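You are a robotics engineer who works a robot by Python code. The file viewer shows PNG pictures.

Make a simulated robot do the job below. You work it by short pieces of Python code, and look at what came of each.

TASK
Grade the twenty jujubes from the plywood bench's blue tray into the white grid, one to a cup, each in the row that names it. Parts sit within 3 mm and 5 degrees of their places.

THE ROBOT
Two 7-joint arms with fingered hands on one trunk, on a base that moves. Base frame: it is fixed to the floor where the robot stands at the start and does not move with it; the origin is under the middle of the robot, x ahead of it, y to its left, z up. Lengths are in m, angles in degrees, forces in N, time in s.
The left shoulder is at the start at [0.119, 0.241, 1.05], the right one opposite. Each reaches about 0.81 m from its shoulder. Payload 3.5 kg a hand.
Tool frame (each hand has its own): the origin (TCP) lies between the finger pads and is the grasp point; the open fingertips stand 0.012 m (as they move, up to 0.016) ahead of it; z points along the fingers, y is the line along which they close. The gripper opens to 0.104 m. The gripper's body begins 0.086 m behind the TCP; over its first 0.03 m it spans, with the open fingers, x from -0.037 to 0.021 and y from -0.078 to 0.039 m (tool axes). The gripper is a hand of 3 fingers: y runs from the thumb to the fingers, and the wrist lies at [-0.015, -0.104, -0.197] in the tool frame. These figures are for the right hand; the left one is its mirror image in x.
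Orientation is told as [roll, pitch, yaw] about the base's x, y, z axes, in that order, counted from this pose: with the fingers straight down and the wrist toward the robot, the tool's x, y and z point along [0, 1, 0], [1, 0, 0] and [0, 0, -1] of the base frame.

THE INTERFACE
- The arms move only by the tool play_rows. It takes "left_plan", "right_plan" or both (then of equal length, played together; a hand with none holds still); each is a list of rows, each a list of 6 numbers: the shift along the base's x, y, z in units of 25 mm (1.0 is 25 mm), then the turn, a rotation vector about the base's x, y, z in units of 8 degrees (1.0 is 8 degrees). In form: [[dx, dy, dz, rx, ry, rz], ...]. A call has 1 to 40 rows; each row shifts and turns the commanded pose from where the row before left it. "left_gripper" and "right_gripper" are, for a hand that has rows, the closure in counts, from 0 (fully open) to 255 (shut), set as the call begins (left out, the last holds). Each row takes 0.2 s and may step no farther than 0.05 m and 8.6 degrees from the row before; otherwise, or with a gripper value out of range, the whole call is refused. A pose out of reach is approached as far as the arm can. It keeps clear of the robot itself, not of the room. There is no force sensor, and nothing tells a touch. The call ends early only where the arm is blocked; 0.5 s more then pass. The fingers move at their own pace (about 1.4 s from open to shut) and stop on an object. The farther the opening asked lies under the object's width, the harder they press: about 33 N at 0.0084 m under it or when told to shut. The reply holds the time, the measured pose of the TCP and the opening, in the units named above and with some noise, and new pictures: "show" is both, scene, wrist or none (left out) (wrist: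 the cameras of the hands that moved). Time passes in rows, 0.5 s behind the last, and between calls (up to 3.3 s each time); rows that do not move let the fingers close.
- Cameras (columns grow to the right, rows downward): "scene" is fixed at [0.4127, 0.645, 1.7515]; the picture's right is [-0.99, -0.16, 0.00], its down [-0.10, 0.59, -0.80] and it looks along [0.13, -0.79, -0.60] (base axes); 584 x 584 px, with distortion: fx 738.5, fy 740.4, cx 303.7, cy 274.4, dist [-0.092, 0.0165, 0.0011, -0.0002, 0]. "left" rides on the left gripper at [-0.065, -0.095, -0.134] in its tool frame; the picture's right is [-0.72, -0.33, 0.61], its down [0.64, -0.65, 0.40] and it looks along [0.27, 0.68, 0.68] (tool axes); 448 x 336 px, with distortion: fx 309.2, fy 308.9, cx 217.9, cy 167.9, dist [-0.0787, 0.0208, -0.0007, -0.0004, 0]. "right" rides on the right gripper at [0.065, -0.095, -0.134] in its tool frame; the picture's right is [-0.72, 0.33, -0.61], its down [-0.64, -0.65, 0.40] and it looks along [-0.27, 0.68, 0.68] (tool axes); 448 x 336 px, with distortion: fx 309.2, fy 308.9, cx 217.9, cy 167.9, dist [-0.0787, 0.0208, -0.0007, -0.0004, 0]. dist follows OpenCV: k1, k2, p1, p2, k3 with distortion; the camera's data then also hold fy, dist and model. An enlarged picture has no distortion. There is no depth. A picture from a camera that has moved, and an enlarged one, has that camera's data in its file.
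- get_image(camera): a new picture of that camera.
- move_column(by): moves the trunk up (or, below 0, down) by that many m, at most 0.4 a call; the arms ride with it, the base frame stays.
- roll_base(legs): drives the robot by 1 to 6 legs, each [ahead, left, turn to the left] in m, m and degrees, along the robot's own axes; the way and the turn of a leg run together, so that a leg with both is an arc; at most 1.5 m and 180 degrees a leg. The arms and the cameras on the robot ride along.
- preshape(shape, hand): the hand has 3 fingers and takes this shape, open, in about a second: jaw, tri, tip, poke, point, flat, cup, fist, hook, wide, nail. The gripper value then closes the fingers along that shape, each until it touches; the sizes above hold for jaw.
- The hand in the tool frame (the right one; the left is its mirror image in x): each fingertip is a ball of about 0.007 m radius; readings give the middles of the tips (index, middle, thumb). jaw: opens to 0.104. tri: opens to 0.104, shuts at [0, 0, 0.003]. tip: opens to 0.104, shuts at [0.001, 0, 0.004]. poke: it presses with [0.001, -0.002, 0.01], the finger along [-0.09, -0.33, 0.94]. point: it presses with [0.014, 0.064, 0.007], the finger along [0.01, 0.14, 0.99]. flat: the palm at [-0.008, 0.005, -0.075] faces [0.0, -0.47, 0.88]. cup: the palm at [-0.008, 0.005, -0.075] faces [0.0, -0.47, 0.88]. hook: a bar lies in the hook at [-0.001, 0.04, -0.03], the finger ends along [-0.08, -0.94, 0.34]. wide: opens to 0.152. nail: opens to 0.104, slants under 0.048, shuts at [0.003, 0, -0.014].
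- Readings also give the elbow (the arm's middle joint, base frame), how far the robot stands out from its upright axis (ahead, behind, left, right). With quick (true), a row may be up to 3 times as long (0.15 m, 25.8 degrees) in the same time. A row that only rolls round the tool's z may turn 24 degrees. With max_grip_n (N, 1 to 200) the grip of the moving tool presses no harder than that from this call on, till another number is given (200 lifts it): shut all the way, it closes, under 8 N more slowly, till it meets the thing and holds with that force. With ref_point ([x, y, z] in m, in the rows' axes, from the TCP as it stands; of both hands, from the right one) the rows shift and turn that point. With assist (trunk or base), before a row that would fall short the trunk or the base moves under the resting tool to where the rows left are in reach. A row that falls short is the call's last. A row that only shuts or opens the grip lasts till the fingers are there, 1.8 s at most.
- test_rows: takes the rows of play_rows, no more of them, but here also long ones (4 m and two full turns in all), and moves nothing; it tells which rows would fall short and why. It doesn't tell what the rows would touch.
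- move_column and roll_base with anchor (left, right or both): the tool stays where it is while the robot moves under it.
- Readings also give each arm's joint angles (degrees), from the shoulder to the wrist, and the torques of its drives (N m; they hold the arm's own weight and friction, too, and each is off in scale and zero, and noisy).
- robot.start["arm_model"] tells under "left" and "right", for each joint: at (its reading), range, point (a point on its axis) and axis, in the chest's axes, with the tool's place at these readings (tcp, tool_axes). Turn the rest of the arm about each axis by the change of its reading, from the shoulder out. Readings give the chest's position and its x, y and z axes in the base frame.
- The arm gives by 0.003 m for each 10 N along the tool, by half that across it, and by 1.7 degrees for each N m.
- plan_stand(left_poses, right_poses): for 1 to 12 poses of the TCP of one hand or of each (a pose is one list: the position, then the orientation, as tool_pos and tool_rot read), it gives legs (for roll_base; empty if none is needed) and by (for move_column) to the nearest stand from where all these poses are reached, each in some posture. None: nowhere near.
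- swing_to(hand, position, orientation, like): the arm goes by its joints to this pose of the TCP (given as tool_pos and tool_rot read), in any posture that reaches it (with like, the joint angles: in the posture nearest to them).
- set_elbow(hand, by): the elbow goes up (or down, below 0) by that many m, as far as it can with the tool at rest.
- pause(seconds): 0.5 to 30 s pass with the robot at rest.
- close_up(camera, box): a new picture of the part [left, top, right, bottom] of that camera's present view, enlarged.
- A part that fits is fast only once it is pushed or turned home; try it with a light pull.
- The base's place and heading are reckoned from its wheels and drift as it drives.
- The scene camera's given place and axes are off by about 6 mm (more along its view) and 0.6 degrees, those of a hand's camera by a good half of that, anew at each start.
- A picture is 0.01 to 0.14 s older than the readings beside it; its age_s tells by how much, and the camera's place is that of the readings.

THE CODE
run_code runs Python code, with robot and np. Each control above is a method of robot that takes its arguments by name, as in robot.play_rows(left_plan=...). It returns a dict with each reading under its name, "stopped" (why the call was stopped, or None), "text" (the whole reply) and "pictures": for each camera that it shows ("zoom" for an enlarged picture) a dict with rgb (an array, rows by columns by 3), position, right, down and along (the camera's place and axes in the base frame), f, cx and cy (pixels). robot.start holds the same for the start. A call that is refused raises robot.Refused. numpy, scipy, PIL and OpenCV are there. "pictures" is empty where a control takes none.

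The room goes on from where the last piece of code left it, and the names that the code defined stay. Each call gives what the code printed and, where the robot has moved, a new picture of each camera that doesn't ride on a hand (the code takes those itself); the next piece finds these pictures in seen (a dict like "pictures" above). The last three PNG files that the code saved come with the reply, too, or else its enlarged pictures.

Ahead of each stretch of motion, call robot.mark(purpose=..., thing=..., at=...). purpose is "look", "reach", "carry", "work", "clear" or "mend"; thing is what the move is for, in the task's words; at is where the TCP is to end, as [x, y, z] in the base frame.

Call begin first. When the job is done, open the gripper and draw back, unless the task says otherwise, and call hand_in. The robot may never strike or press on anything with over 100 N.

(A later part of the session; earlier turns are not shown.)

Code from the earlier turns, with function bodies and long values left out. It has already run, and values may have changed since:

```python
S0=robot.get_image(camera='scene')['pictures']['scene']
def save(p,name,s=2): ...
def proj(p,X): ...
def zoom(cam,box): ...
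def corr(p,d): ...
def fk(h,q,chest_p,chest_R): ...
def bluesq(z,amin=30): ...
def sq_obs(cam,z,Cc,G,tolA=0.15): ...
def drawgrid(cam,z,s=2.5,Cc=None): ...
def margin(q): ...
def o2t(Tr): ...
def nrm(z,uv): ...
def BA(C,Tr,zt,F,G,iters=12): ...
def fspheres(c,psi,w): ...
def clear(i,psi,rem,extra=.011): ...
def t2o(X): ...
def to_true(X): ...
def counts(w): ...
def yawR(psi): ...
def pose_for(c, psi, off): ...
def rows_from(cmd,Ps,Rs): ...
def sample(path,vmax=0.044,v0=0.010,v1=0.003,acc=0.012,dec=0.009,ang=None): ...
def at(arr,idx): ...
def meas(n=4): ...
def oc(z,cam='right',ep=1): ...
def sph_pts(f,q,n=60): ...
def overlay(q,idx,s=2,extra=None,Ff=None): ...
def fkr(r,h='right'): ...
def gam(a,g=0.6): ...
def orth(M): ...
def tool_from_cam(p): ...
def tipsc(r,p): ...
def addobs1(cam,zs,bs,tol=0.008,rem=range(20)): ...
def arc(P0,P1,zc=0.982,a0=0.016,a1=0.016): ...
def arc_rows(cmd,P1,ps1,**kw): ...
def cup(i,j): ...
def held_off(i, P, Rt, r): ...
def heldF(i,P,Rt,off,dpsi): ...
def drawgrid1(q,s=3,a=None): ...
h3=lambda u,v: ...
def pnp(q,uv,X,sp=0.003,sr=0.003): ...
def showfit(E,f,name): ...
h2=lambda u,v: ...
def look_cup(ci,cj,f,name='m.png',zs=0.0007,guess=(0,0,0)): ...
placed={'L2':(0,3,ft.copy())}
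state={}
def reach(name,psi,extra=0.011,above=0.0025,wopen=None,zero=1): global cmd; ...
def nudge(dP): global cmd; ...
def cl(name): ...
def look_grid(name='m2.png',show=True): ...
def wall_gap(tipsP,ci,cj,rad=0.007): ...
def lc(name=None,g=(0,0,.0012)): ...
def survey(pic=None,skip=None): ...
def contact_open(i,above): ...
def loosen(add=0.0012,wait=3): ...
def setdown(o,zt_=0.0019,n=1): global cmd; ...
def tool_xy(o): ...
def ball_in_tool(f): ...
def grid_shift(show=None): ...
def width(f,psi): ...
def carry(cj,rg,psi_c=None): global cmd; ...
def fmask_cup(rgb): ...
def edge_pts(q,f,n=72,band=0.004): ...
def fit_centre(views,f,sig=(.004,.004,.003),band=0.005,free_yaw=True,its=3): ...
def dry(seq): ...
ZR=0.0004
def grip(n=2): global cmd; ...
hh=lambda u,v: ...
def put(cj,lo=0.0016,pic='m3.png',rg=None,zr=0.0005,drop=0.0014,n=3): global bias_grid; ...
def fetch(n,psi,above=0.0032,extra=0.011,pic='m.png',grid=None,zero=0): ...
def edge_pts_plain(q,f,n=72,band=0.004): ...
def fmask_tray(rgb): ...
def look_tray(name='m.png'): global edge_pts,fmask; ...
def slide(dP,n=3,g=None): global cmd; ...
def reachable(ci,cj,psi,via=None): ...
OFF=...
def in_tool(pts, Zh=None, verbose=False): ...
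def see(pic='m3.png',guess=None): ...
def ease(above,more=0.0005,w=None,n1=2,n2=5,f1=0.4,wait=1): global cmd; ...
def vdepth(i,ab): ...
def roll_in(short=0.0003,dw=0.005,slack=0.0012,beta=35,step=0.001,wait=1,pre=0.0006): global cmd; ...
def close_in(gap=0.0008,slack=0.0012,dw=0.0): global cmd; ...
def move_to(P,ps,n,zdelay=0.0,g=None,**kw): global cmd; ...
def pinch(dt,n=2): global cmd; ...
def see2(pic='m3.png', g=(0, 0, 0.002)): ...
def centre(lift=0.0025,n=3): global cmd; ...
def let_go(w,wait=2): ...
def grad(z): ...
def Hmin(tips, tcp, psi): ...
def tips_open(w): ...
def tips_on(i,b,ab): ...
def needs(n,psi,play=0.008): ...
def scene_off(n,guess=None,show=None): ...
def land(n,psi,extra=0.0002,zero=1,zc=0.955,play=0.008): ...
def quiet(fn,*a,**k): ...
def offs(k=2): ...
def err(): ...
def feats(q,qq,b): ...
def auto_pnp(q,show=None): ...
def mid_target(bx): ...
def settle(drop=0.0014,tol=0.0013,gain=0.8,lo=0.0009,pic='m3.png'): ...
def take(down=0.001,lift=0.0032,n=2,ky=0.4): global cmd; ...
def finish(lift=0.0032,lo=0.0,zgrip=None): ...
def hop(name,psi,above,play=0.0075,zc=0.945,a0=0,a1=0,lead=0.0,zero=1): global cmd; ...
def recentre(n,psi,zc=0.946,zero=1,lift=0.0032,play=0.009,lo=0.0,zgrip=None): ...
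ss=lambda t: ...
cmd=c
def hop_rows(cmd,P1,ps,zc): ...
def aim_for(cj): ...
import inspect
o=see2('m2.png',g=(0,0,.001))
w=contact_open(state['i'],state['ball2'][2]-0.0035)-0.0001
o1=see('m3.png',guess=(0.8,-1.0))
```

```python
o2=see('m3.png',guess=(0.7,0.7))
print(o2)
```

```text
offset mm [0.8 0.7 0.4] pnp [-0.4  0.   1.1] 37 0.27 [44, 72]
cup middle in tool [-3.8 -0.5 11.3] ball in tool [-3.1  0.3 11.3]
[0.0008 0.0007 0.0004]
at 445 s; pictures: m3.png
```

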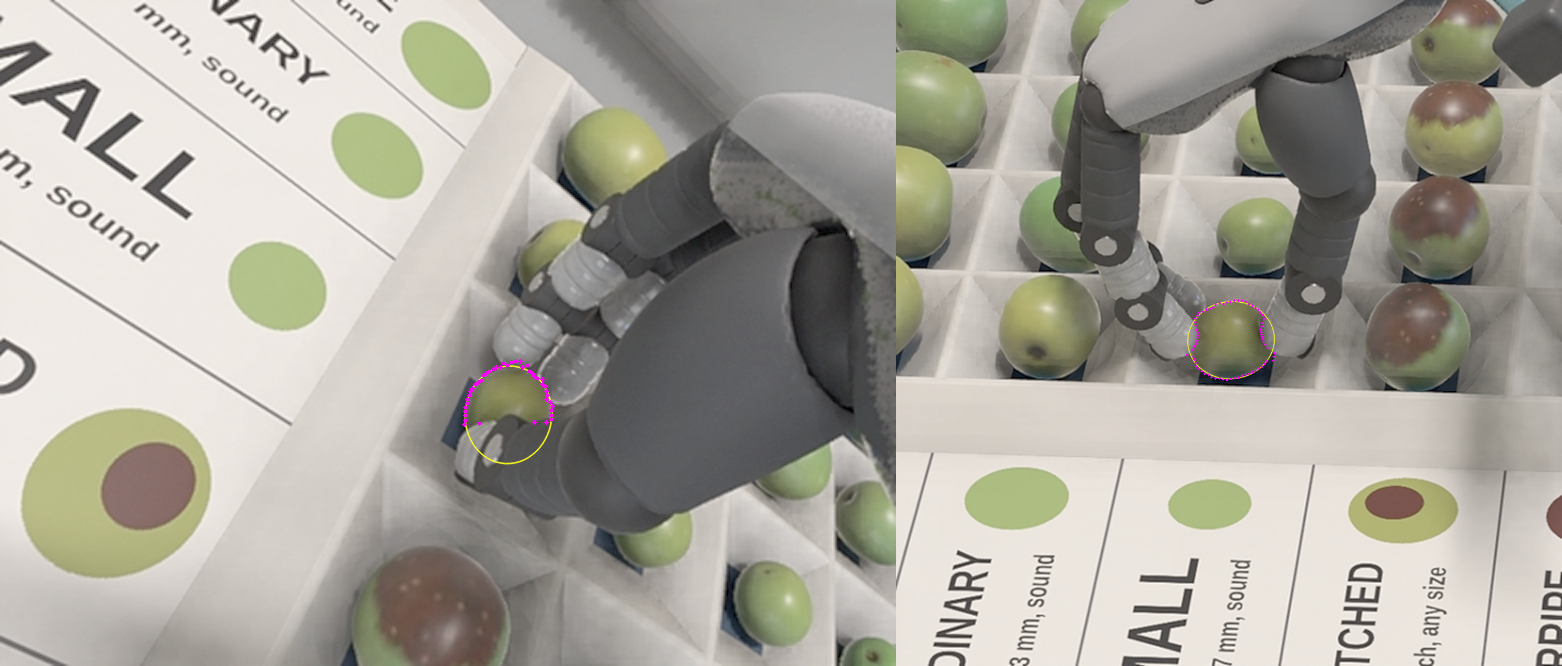

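```python
P0=cmd[0].copy()
dz=np.array([0.002,0.009,0.022,0.036,0.045])
Ps=[P0+[0,0,d] for d in dz]
rows,c=rows_from(cmd,Ps,[cmd[1]]*len(Ps))
robot.mark(purpose='clear',thing='small jujube',at=[float(x) for x in Ps[-1]])
r=robot.play_rows(right_plan=rows);cmd=c
print(r['stopped'],r['right_tool_pos'],r['right_grip_width'])
OFF['S2']=scene_off('S2',guess=(0.8,0.7),show='m2.png')
o3=see('m3.png',guess=tuple(OFF['S2']))
```

```text
None [0.72, -0.5108, 0.9612] 0.0161
S2 [ 0.8  1.1 -0. ] 72
offset mm [0.7 1.1 0.4] pnp [-0.9  0.8  0.8] 57 0.36 [72, 72]
cup middle in tool [-4.1 -1.6 55.9] ball in tool [-2.9 -0.9 55.9]
at 446 s; pictures: scene, m2.png, m3.png
```

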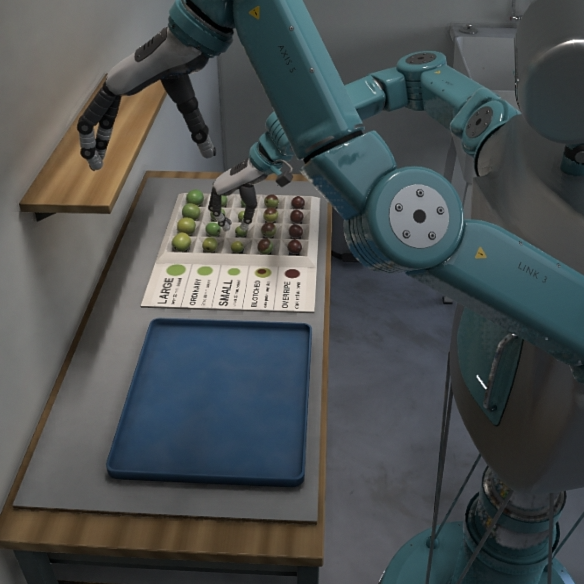

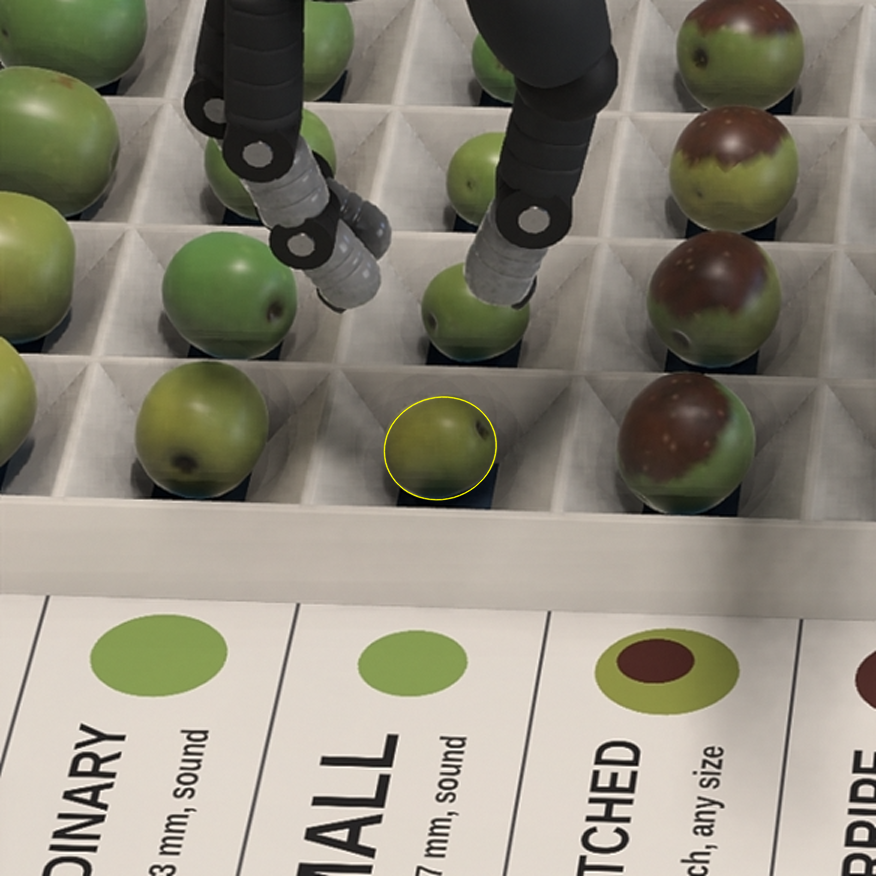

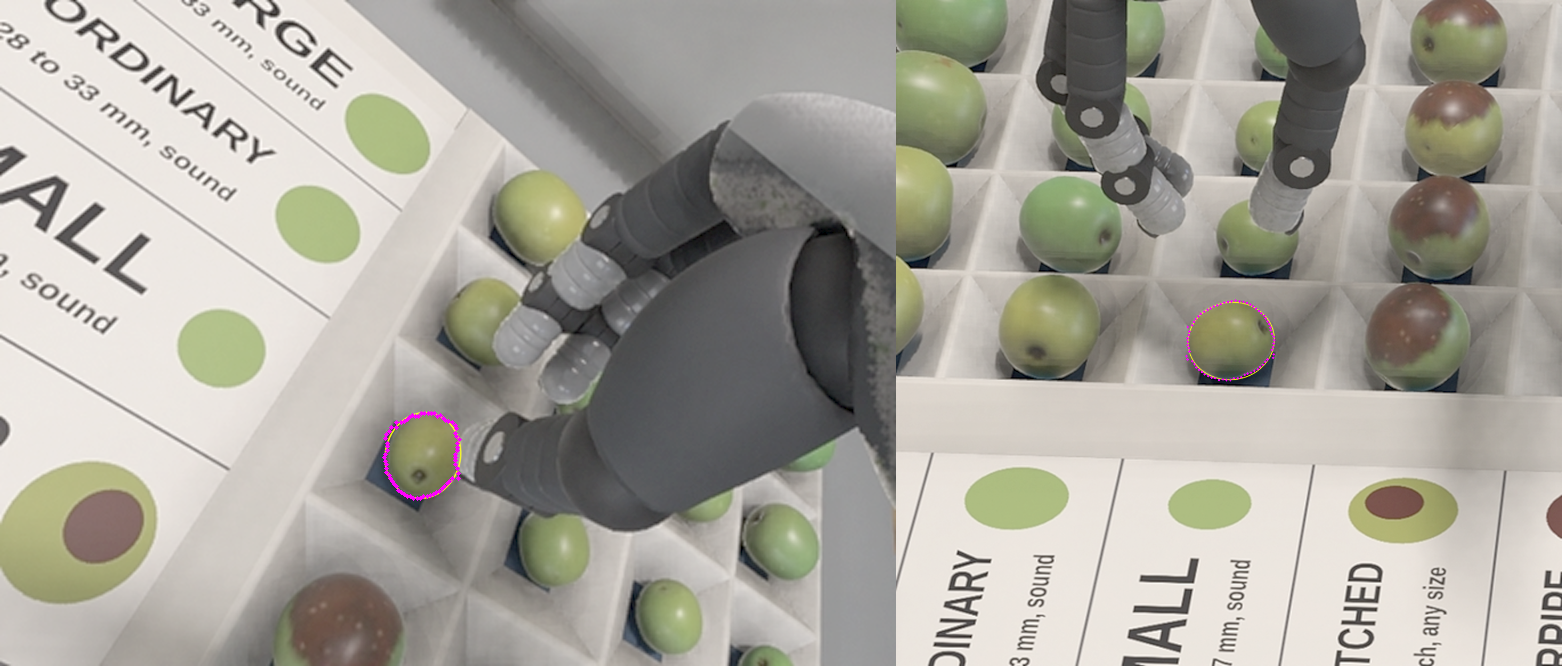

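```python
P0=cmd[0].copy();P1=np.array([0.535,-0.60,1.0]);N=10
mj=lambda u:u**3*(10-15*u+6*u*u)
k=np.arange(1,N+1)/N
Ps=np.c_[P0[:2]+(P1-P0)[:2]*mj(k)[:,None],P0[2]+(P1[2]-P0[2])*np.sin(np.clip(k*1.5,0,1)*np.pi/2)]
rows,c=rows_from(cmd,Ps,[cmd[1]]*N)
print(np.round(np.linalg.norm(np.array(rows)[:,:3],axis=1)*25,1))
t=robot.test_rows(right_plan=rows);print(t['text'][:400])
```

```text
[ 9.2 13.2 22.8 32.2 37.6 37.4 31.6 21.5 10.1  1.8]
every row is in reach
right fingertips at the last pose, as now bent (base frame): [[0.55, -0.594, 0.997], [0.552, -0.611, 0.997], [0.518, -0.601, 0.997]]
at 446 s; pictures: scene
```

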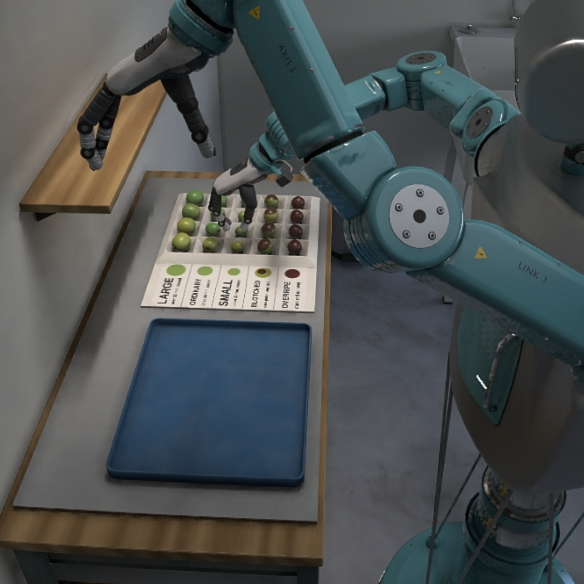

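```python
robot.mark(purpose='clear',thing='white grid',at=[float(x) for x in P1])
r=robot.play_rows(right_plan=rows,right_gripper=0);cmd=c
print(r['stopped'],r['right_tool_pos'],r['right_grip_width'])
out=look_grid('m2.png')
grid_shift()
Zf=zoom('scene',[135,165,335,325]);save(Zf['rgb'],'m3.png',2)
```

```text
None [0.5345, -0.6006, 1.0014] 0.0955
L2 (0, 3) [-0.2 -0.3] |0.3| 56; L1 (0, 2) [-1.4 -0.4] |1.4| 42; L3 (0, 1) [-0.5 -0.5] |0.7| 42; L4 (0, 0) [-0.4  0.3] |0.5| 59; B3 (3, 3) [1.5 0.5] |1.6| 59; B4 (3, 2) [-0.9 -1.9] |2.1| 46; B1 (3, 1) [-0.7 -1.6] |1.8| 51; O4 (1, 3) [0.3 0.8] |0.9| 59; O1 (1, 2) [-1.6 -0.4] |1.7| 51; O2 (1, 1) [-0.2  2. ] |2.0| 54; O3 (1, 0) [-1.4  1.2] |1.8| 57; B2 (3, 0) [1.  1.5] |1.8| 64; V1 (4, 3) [0.7 0.3] |0.7| 61; V2 (4, 2) [ 0.5 -0.2] |0.6| 51; V3 (4, 1) [ 0.2 -1.8] |1.8| 54; V4 (4, 0) [-0.5 -2.8] |2.8| 66; S1 (2, 3) [-0.1  1.1] |1.1| 67; S3 (2, 2) [-0.2  1.3] |1.3| 69; S4 (2, 1) [-1.3  1. ] |1.7| 72; S2 (2, 0) [0.8 1.1] |1.3| 72; 
grid moved mm [0.1  0.01] deg 0.01 n 29 med 0.04
at 451 s; pictures: scene, m2.png, m3.png
```

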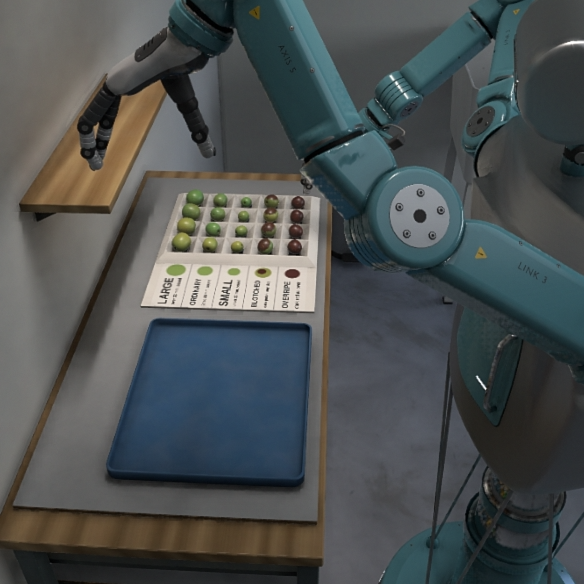

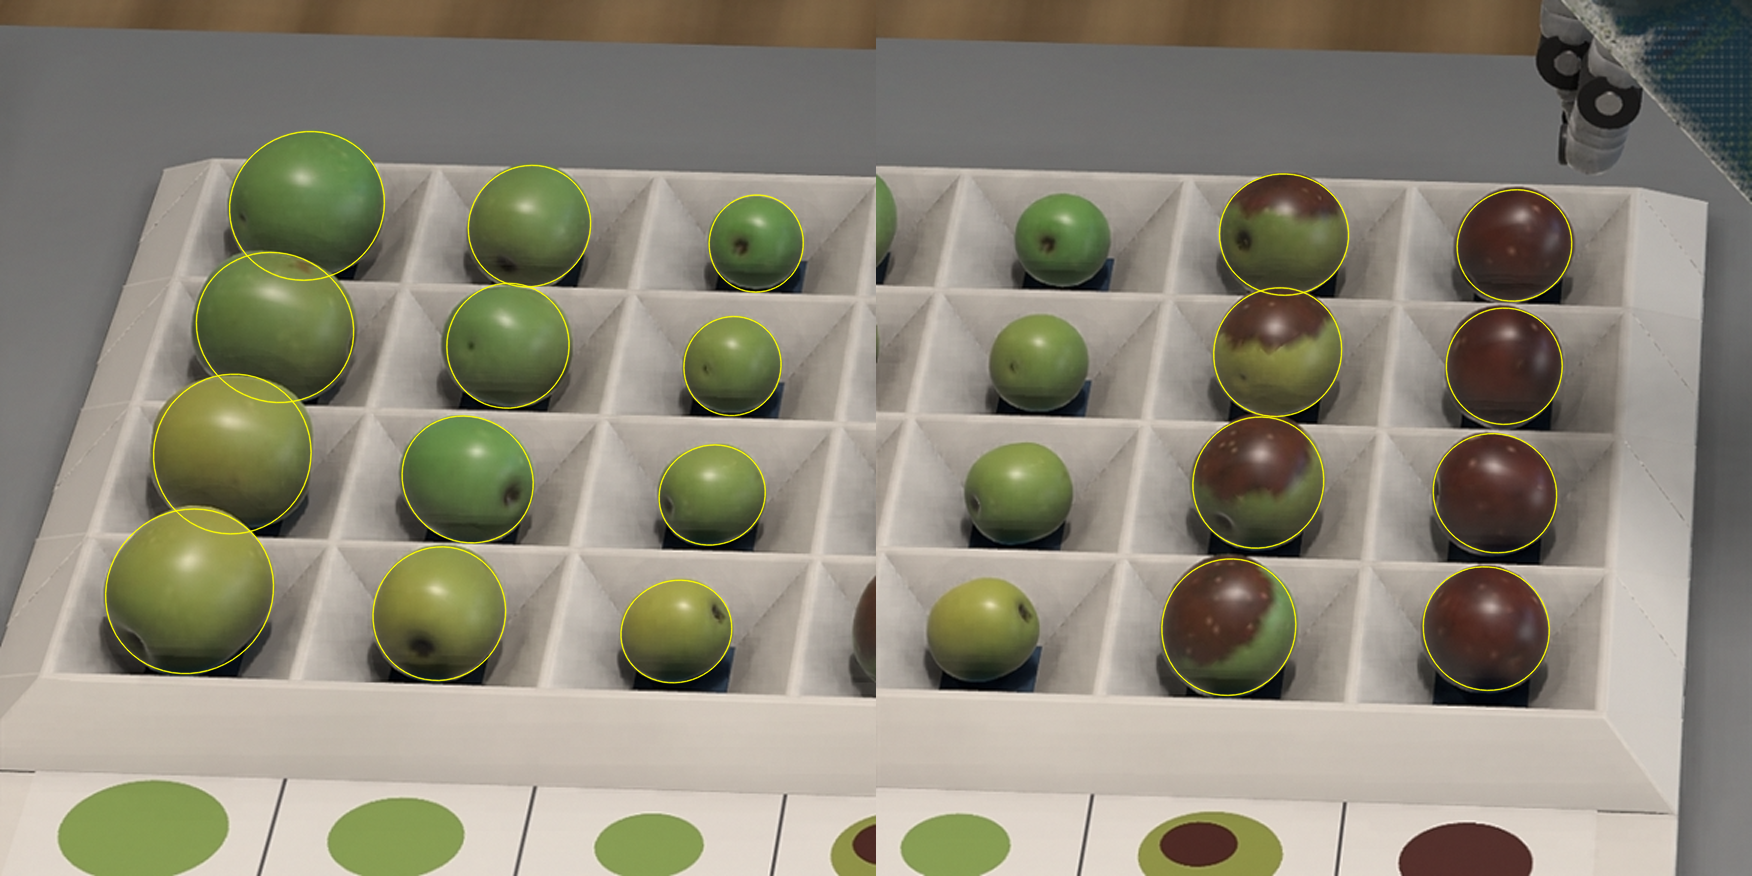

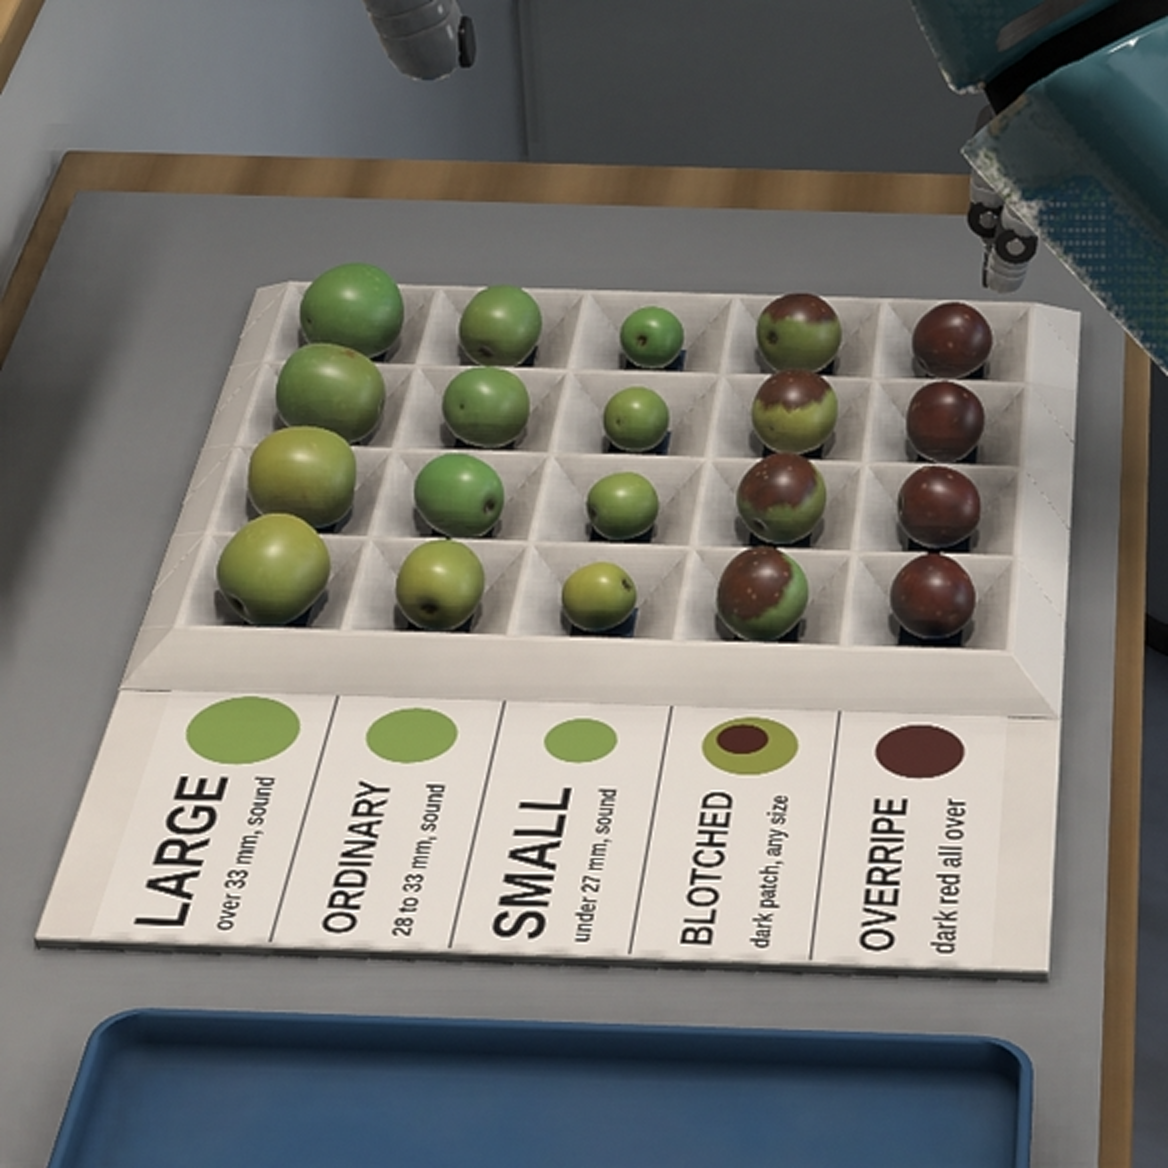

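```python
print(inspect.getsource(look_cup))
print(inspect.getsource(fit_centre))
print(placed['V4'],placed['V3'],ZR)
for k in range(3):
    scene_off('V4',guess=(-0.5,-2.5),show='m2.png' if k==0 else None)
im=robot.get_image(camera='right')['pictures']['right'];save(im['rgb'],'m3.png',2)
```

```text
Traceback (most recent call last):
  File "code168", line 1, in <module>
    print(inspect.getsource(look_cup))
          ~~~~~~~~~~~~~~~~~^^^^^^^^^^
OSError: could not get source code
at 451 s; pictures: none, as the robot has not moved
```

```python
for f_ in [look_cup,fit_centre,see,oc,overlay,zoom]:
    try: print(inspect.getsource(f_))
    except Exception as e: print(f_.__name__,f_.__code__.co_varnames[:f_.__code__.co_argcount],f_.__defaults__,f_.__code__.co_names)
print(placed['V4'],placed['V3'],ZR)
for k in range(3):
    scene_off('V4',guess=(-0.5,-2.5),show='m2.png' if k==0 else None)
im=robot.get_image(camera='right')['pictures']['right'];save(im['rgb'],'m3.png',2)
```

```text
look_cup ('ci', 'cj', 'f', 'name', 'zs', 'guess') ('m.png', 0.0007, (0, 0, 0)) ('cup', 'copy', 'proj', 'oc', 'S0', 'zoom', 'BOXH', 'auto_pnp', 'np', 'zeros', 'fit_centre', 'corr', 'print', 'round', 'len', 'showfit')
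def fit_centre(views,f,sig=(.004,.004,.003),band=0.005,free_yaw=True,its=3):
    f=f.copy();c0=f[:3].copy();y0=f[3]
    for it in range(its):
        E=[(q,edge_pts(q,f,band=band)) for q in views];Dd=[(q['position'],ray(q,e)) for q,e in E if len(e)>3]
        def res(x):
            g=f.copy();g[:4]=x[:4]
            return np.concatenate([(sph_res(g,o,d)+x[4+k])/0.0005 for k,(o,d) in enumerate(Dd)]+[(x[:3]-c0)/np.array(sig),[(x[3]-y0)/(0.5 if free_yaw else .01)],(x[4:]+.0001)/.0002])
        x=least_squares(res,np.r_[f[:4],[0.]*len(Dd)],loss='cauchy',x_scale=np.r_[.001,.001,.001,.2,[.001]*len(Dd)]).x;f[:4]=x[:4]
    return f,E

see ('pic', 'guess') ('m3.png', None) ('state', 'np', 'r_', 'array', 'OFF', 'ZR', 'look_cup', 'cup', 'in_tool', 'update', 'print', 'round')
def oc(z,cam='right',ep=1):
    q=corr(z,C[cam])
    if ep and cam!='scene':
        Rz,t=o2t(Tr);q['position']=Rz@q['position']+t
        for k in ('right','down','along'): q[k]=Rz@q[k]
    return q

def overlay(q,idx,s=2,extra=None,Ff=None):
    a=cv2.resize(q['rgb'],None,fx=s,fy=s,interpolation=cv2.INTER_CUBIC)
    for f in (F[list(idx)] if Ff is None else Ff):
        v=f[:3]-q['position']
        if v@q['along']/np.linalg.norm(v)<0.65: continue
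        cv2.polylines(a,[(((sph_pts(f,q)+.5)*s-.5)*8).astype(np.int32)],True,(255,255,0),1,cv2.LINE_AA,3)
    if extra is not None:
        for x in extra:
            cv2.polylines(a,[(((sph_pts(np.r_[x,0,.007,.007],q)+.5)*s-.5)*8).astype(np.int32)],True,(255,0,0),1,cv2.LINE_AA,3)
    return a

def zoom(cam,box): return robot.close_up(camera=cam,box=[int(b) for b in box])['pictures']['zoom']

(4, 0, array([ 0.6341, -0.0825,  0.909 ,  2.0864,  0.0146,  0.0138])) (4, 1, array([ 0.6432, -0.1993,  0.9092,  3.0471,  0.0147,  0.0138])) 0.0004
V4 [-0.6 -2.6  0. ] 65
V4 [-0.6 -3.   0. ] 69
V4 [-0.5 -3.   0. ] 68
at 454 s; pictures: m2.png, m3.png
```

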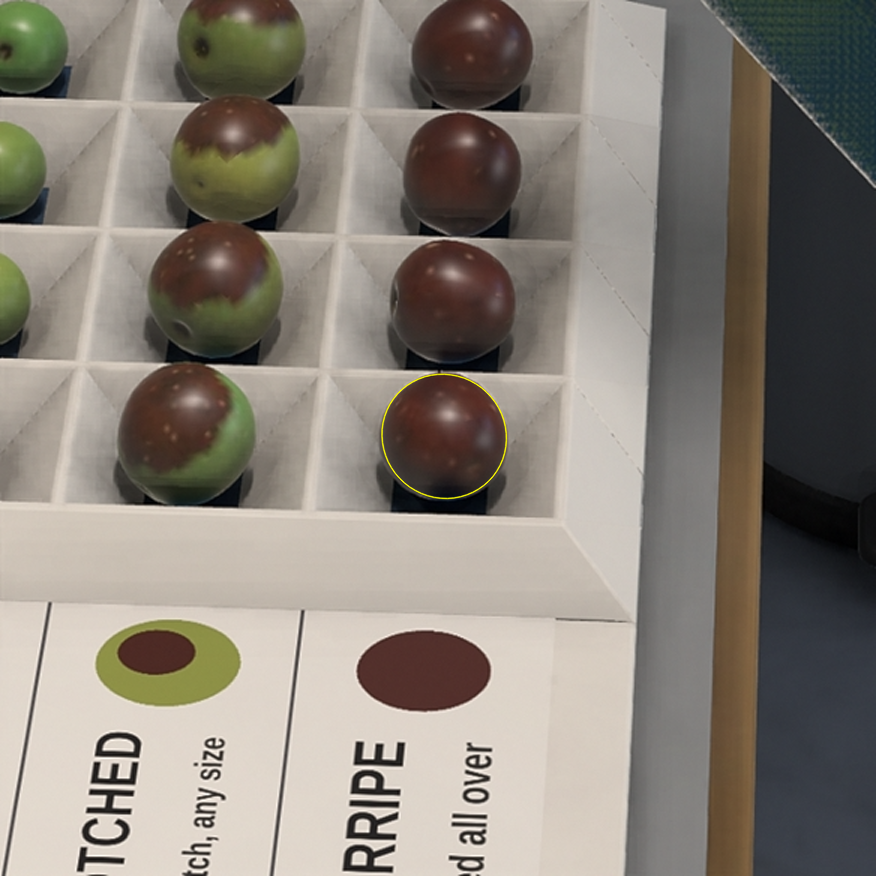

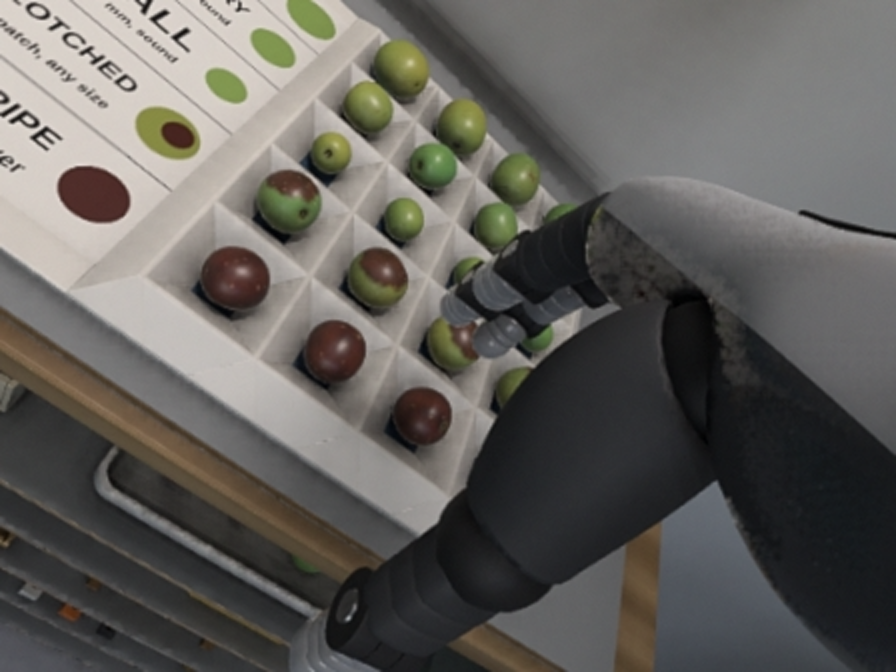

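```python
def two(n,guess=(0,0),show=None,box=(20,30,260,250),zs=0.001):
    ci,cj,f=placed[n];tgt=cup(ci,cj)+[0,0,f[5]+ZR]
    u=proj(oc(S0,'scene'),tgt)[0]
    qs=oc(zoom('scene',[u[0]-50,u[1]-50,u[0]+50,u[1]+50]),'scene')
    qh=oc(zoom('right',box))
    d,npt,e=auto_pnp(qh,show='m1.png' if show else None)
    qh=corr(qh,d)
    g=f.copy();g[:3]=tgt+np.r_[np.array(guess)/1000,0]
    ff,E=fit_centre([qh,qs],g,sig=(.004,.004,zs),band=0.004)
    fh,_=fit_centre([qh],g,sig=(.004,.004,.0001),band=0.004)
    print(n,'both',np.round((ff[:3]-tgt)*1000,1),'hand only',np.round((fh[:3]-tgt)*1000,1),'pnp',np.round(d[:3]*1000,1),np.round(np.degrees(d[3:]),2),npt,round(e,2),[len(x[1]) for x in E],'yaw',round(ff[3],2))
    if show: showfit(E,ff,show)
    return ff
for k in range(3): two('V4',(-0.5,-2),show='m2.png' if k==0 else None)
for n,g in [('V3',(0,-1.5)),('B2',(1,1.5)),('B1',(-.7,-1.6)),('S2',(.8,1.1)),('S4',(-1.3,1)),('O3',(-1.4,1.2))]: two(n,g)
```

```text
floor 53 0.43 ridge 63 0.1
V4 both [-0.9 -1.5  0.5] hand only [-0.7 -1.5  0. ] pnp [-0.2  1.4  0.1] [-0.04  0.14 -0.11] 116 0.2 [72, 67] yaw 2.26
V4 both [-0.9 -1.6  0.5] hand only [-0.6 -1.5  0. ] pnp [-0.1  1.4  0.2] [-0.04  0.15 -0.11] 120 0.23 [72, 64] yaw 2.22
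V4 both [-0.9 -1.5  0.6] hand only [-0.5 -1.5  0. ] pnp [-0.1  1.4  0.1] [-0.04  0.14 -0.11] 115 0.2 [72, 65] yaw 2.24
V3 both [-0.1 -0.5  0.4] hand only [ 0.1 -0.6  0. ] pnp [-0.2  1.5  0.1] [-0.05  0.13 -0.1 ] 117 0.21 [72, 61] yaw 3.02
B2 both [ 1.   1.3 -0.1] hand only [1.2 1.5 0. ] pnp [-0.2  1.5  0.1] [-0.05  0.14 -0.12] 114 0.17 [72, 69] yaw 1.38
B1 both [-0.7 -1.9 -0.3] hand only [-0.8 -2.   0. ] pnp [-0.2  1.5  0.2] [-0.05  0.14 -0.08] 117 0.24 [72, 52] yaw 1.42
S2 both [ 1.1  0.4 -0.3] hand only [ 0.9  0.4 -0. ] pnp [-0.2  1.3  0. ] [-0.03  0.13 -0.11] 113 0.23 [72, 72] yaw 0.44
S4 both [-1.1  0.4 -0.4] hand only [-1.6  0.5  0. ] pnp [-0.2  1.4  0. ] [-0.03  0.12 -0.11] 118 0.2 [72, 72] yaw 0.59
O3 both [-1.   0.5 -0.6] hand only [-0.2  0.3  0. ] pnp [-0.1  1.4  0.2] [-0.05  0.15 -0.11] 116 0.24 [64, 65] yaw 1.46
at 468 s; pictures: m1.png, m2.png
```

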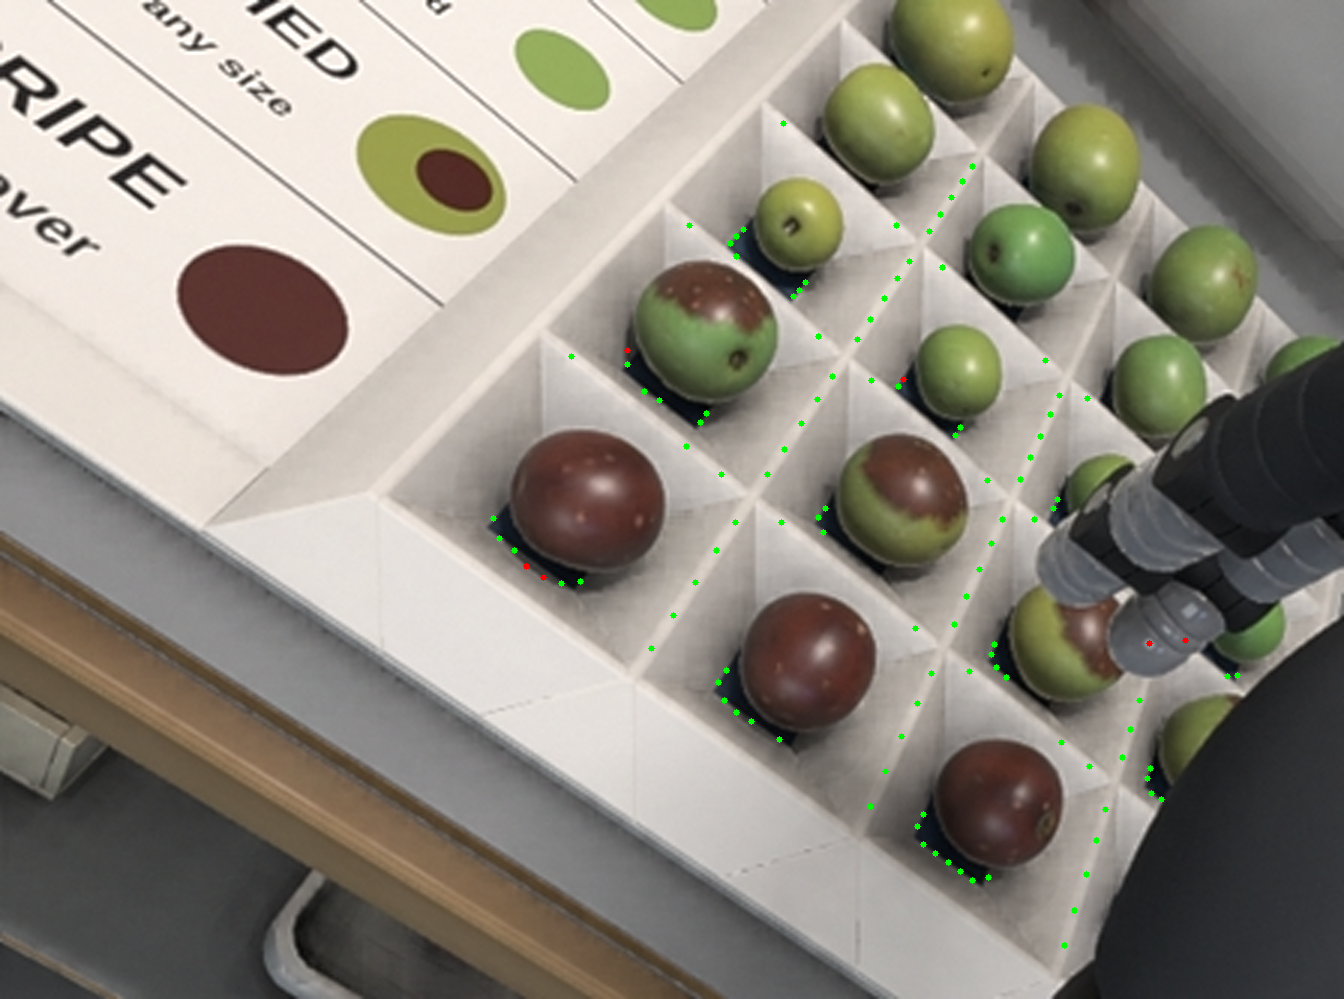

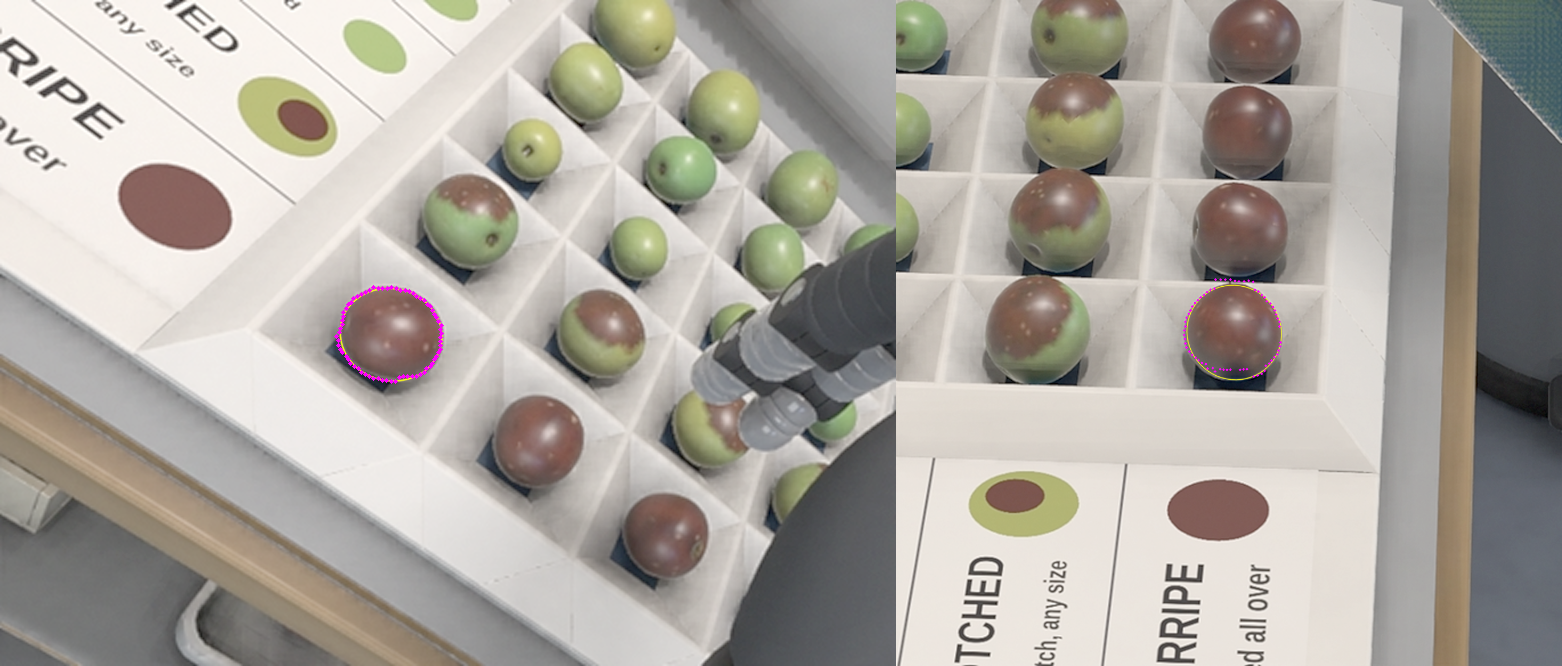

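```python
out2=look_grid('m2.png')
print({n:round(float(np.linalg.norm(out2[n][0][:2]-out[n][0][:2])*1000),1) for n in out})
grid_shift()
im=robot.get_image(camera='scene');save(im['pictures']['scene']['rgb'],'m3.png',1.5)
print({k:im[k] for k in im if 'grip_width' in k or 'tool_pos' in k})
```

```text
L2 (0, 3) [-0.2 -0.2] |0.4| 56; L1 (0, 2) [-1.3 -0.5] |1.4| 43; L3 (0, 1) [-0.4 -0.4] |0.6| 43; L4 (0, 0) [-0.4  0.4] |0.6| 58; B3 (3, 3) [1.4 0.5] |1.5| 59; B4 (3, 2) [-0.9 -1.9] |2.1| 47; B1 (3, 1) [-0.7 -1.6] |1.8| 50; O4 (1, 3) [0.2 0.7] |0.7| 59; O1 (1, 2) [-1.6 -0.6] |1.7| 50; O2 (1, 1) [-0.2  2. ] |2.0| 53; O3 (1, 0) [-1.4  1.3] |2.0| 57; B2 (3, 0) [0.9 1.5] |1.7| 64; V1 (4, 3) [0.6 0.3] |0.7| 61; V2 (4, 2) [ 0.5 -0.2] |0.6| 51; V3 (4, 1) [ 0.2 -1.7] |1.7| 54; V4 (4, 0) [-0.5 -2.7] |2.7| 66; S1 (2, 3) [-0.  1.] |1.0| 67; S3 (2, 2) [-0.1  1.2] |1.3| 69; S4 (2, 1) [-1.3  1. ] |1.7| 72; S2 (2, 0) [0.8 1. ] |1.3| 72; 
{'L2': 0.0, 'L1': 0.1, 'L3': 0.1, 'L4': 0.1, 'B3': 0.1, 'B4': 0.0, 'B1': 0.0, 'O4': 0.1, 'O1': 0.2, 'O2': 0.0, 'O3': 0.2, 'B2': 0.0, 'V1': 0.0, 'V2': 0.0, 'V3': 0.1, 'V4': 0.1, 'S1': 0.1, 'S3': 0.0, 'S4': 0.0, 'S2': 0.0}
grid moved mm [0.1  0.01] deg 0.01 n 29 med 0.04
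{}
at 472 s; pictures: m2.png, m3.png
```

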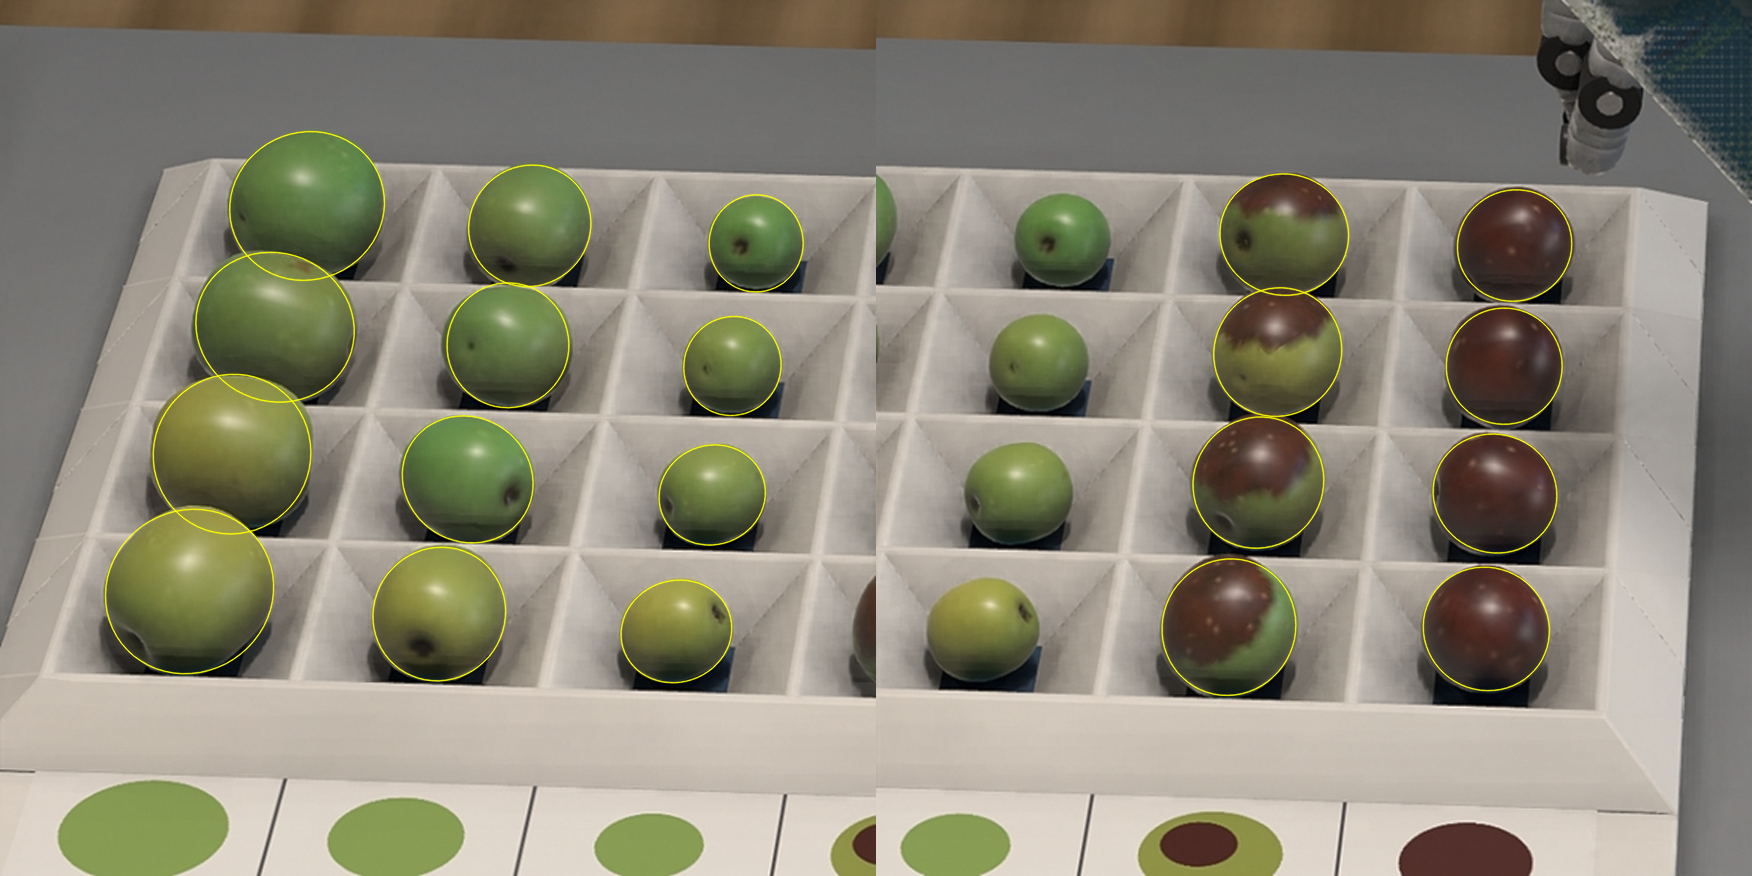

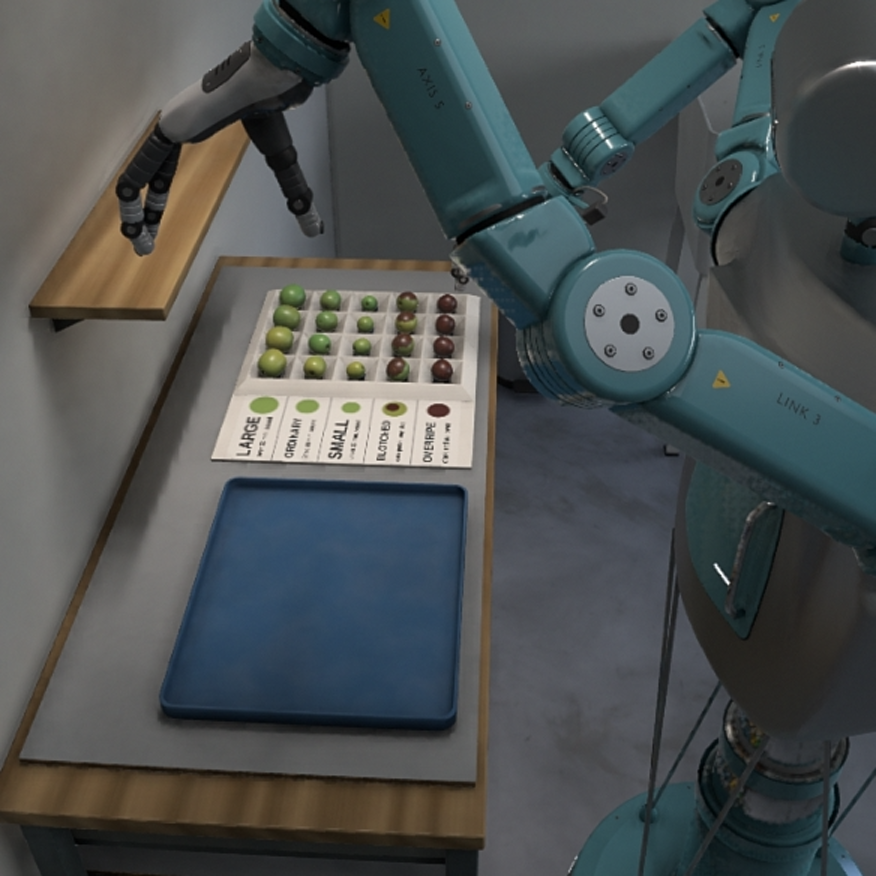

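Request:
hand_in()

```text
Handed in.
```

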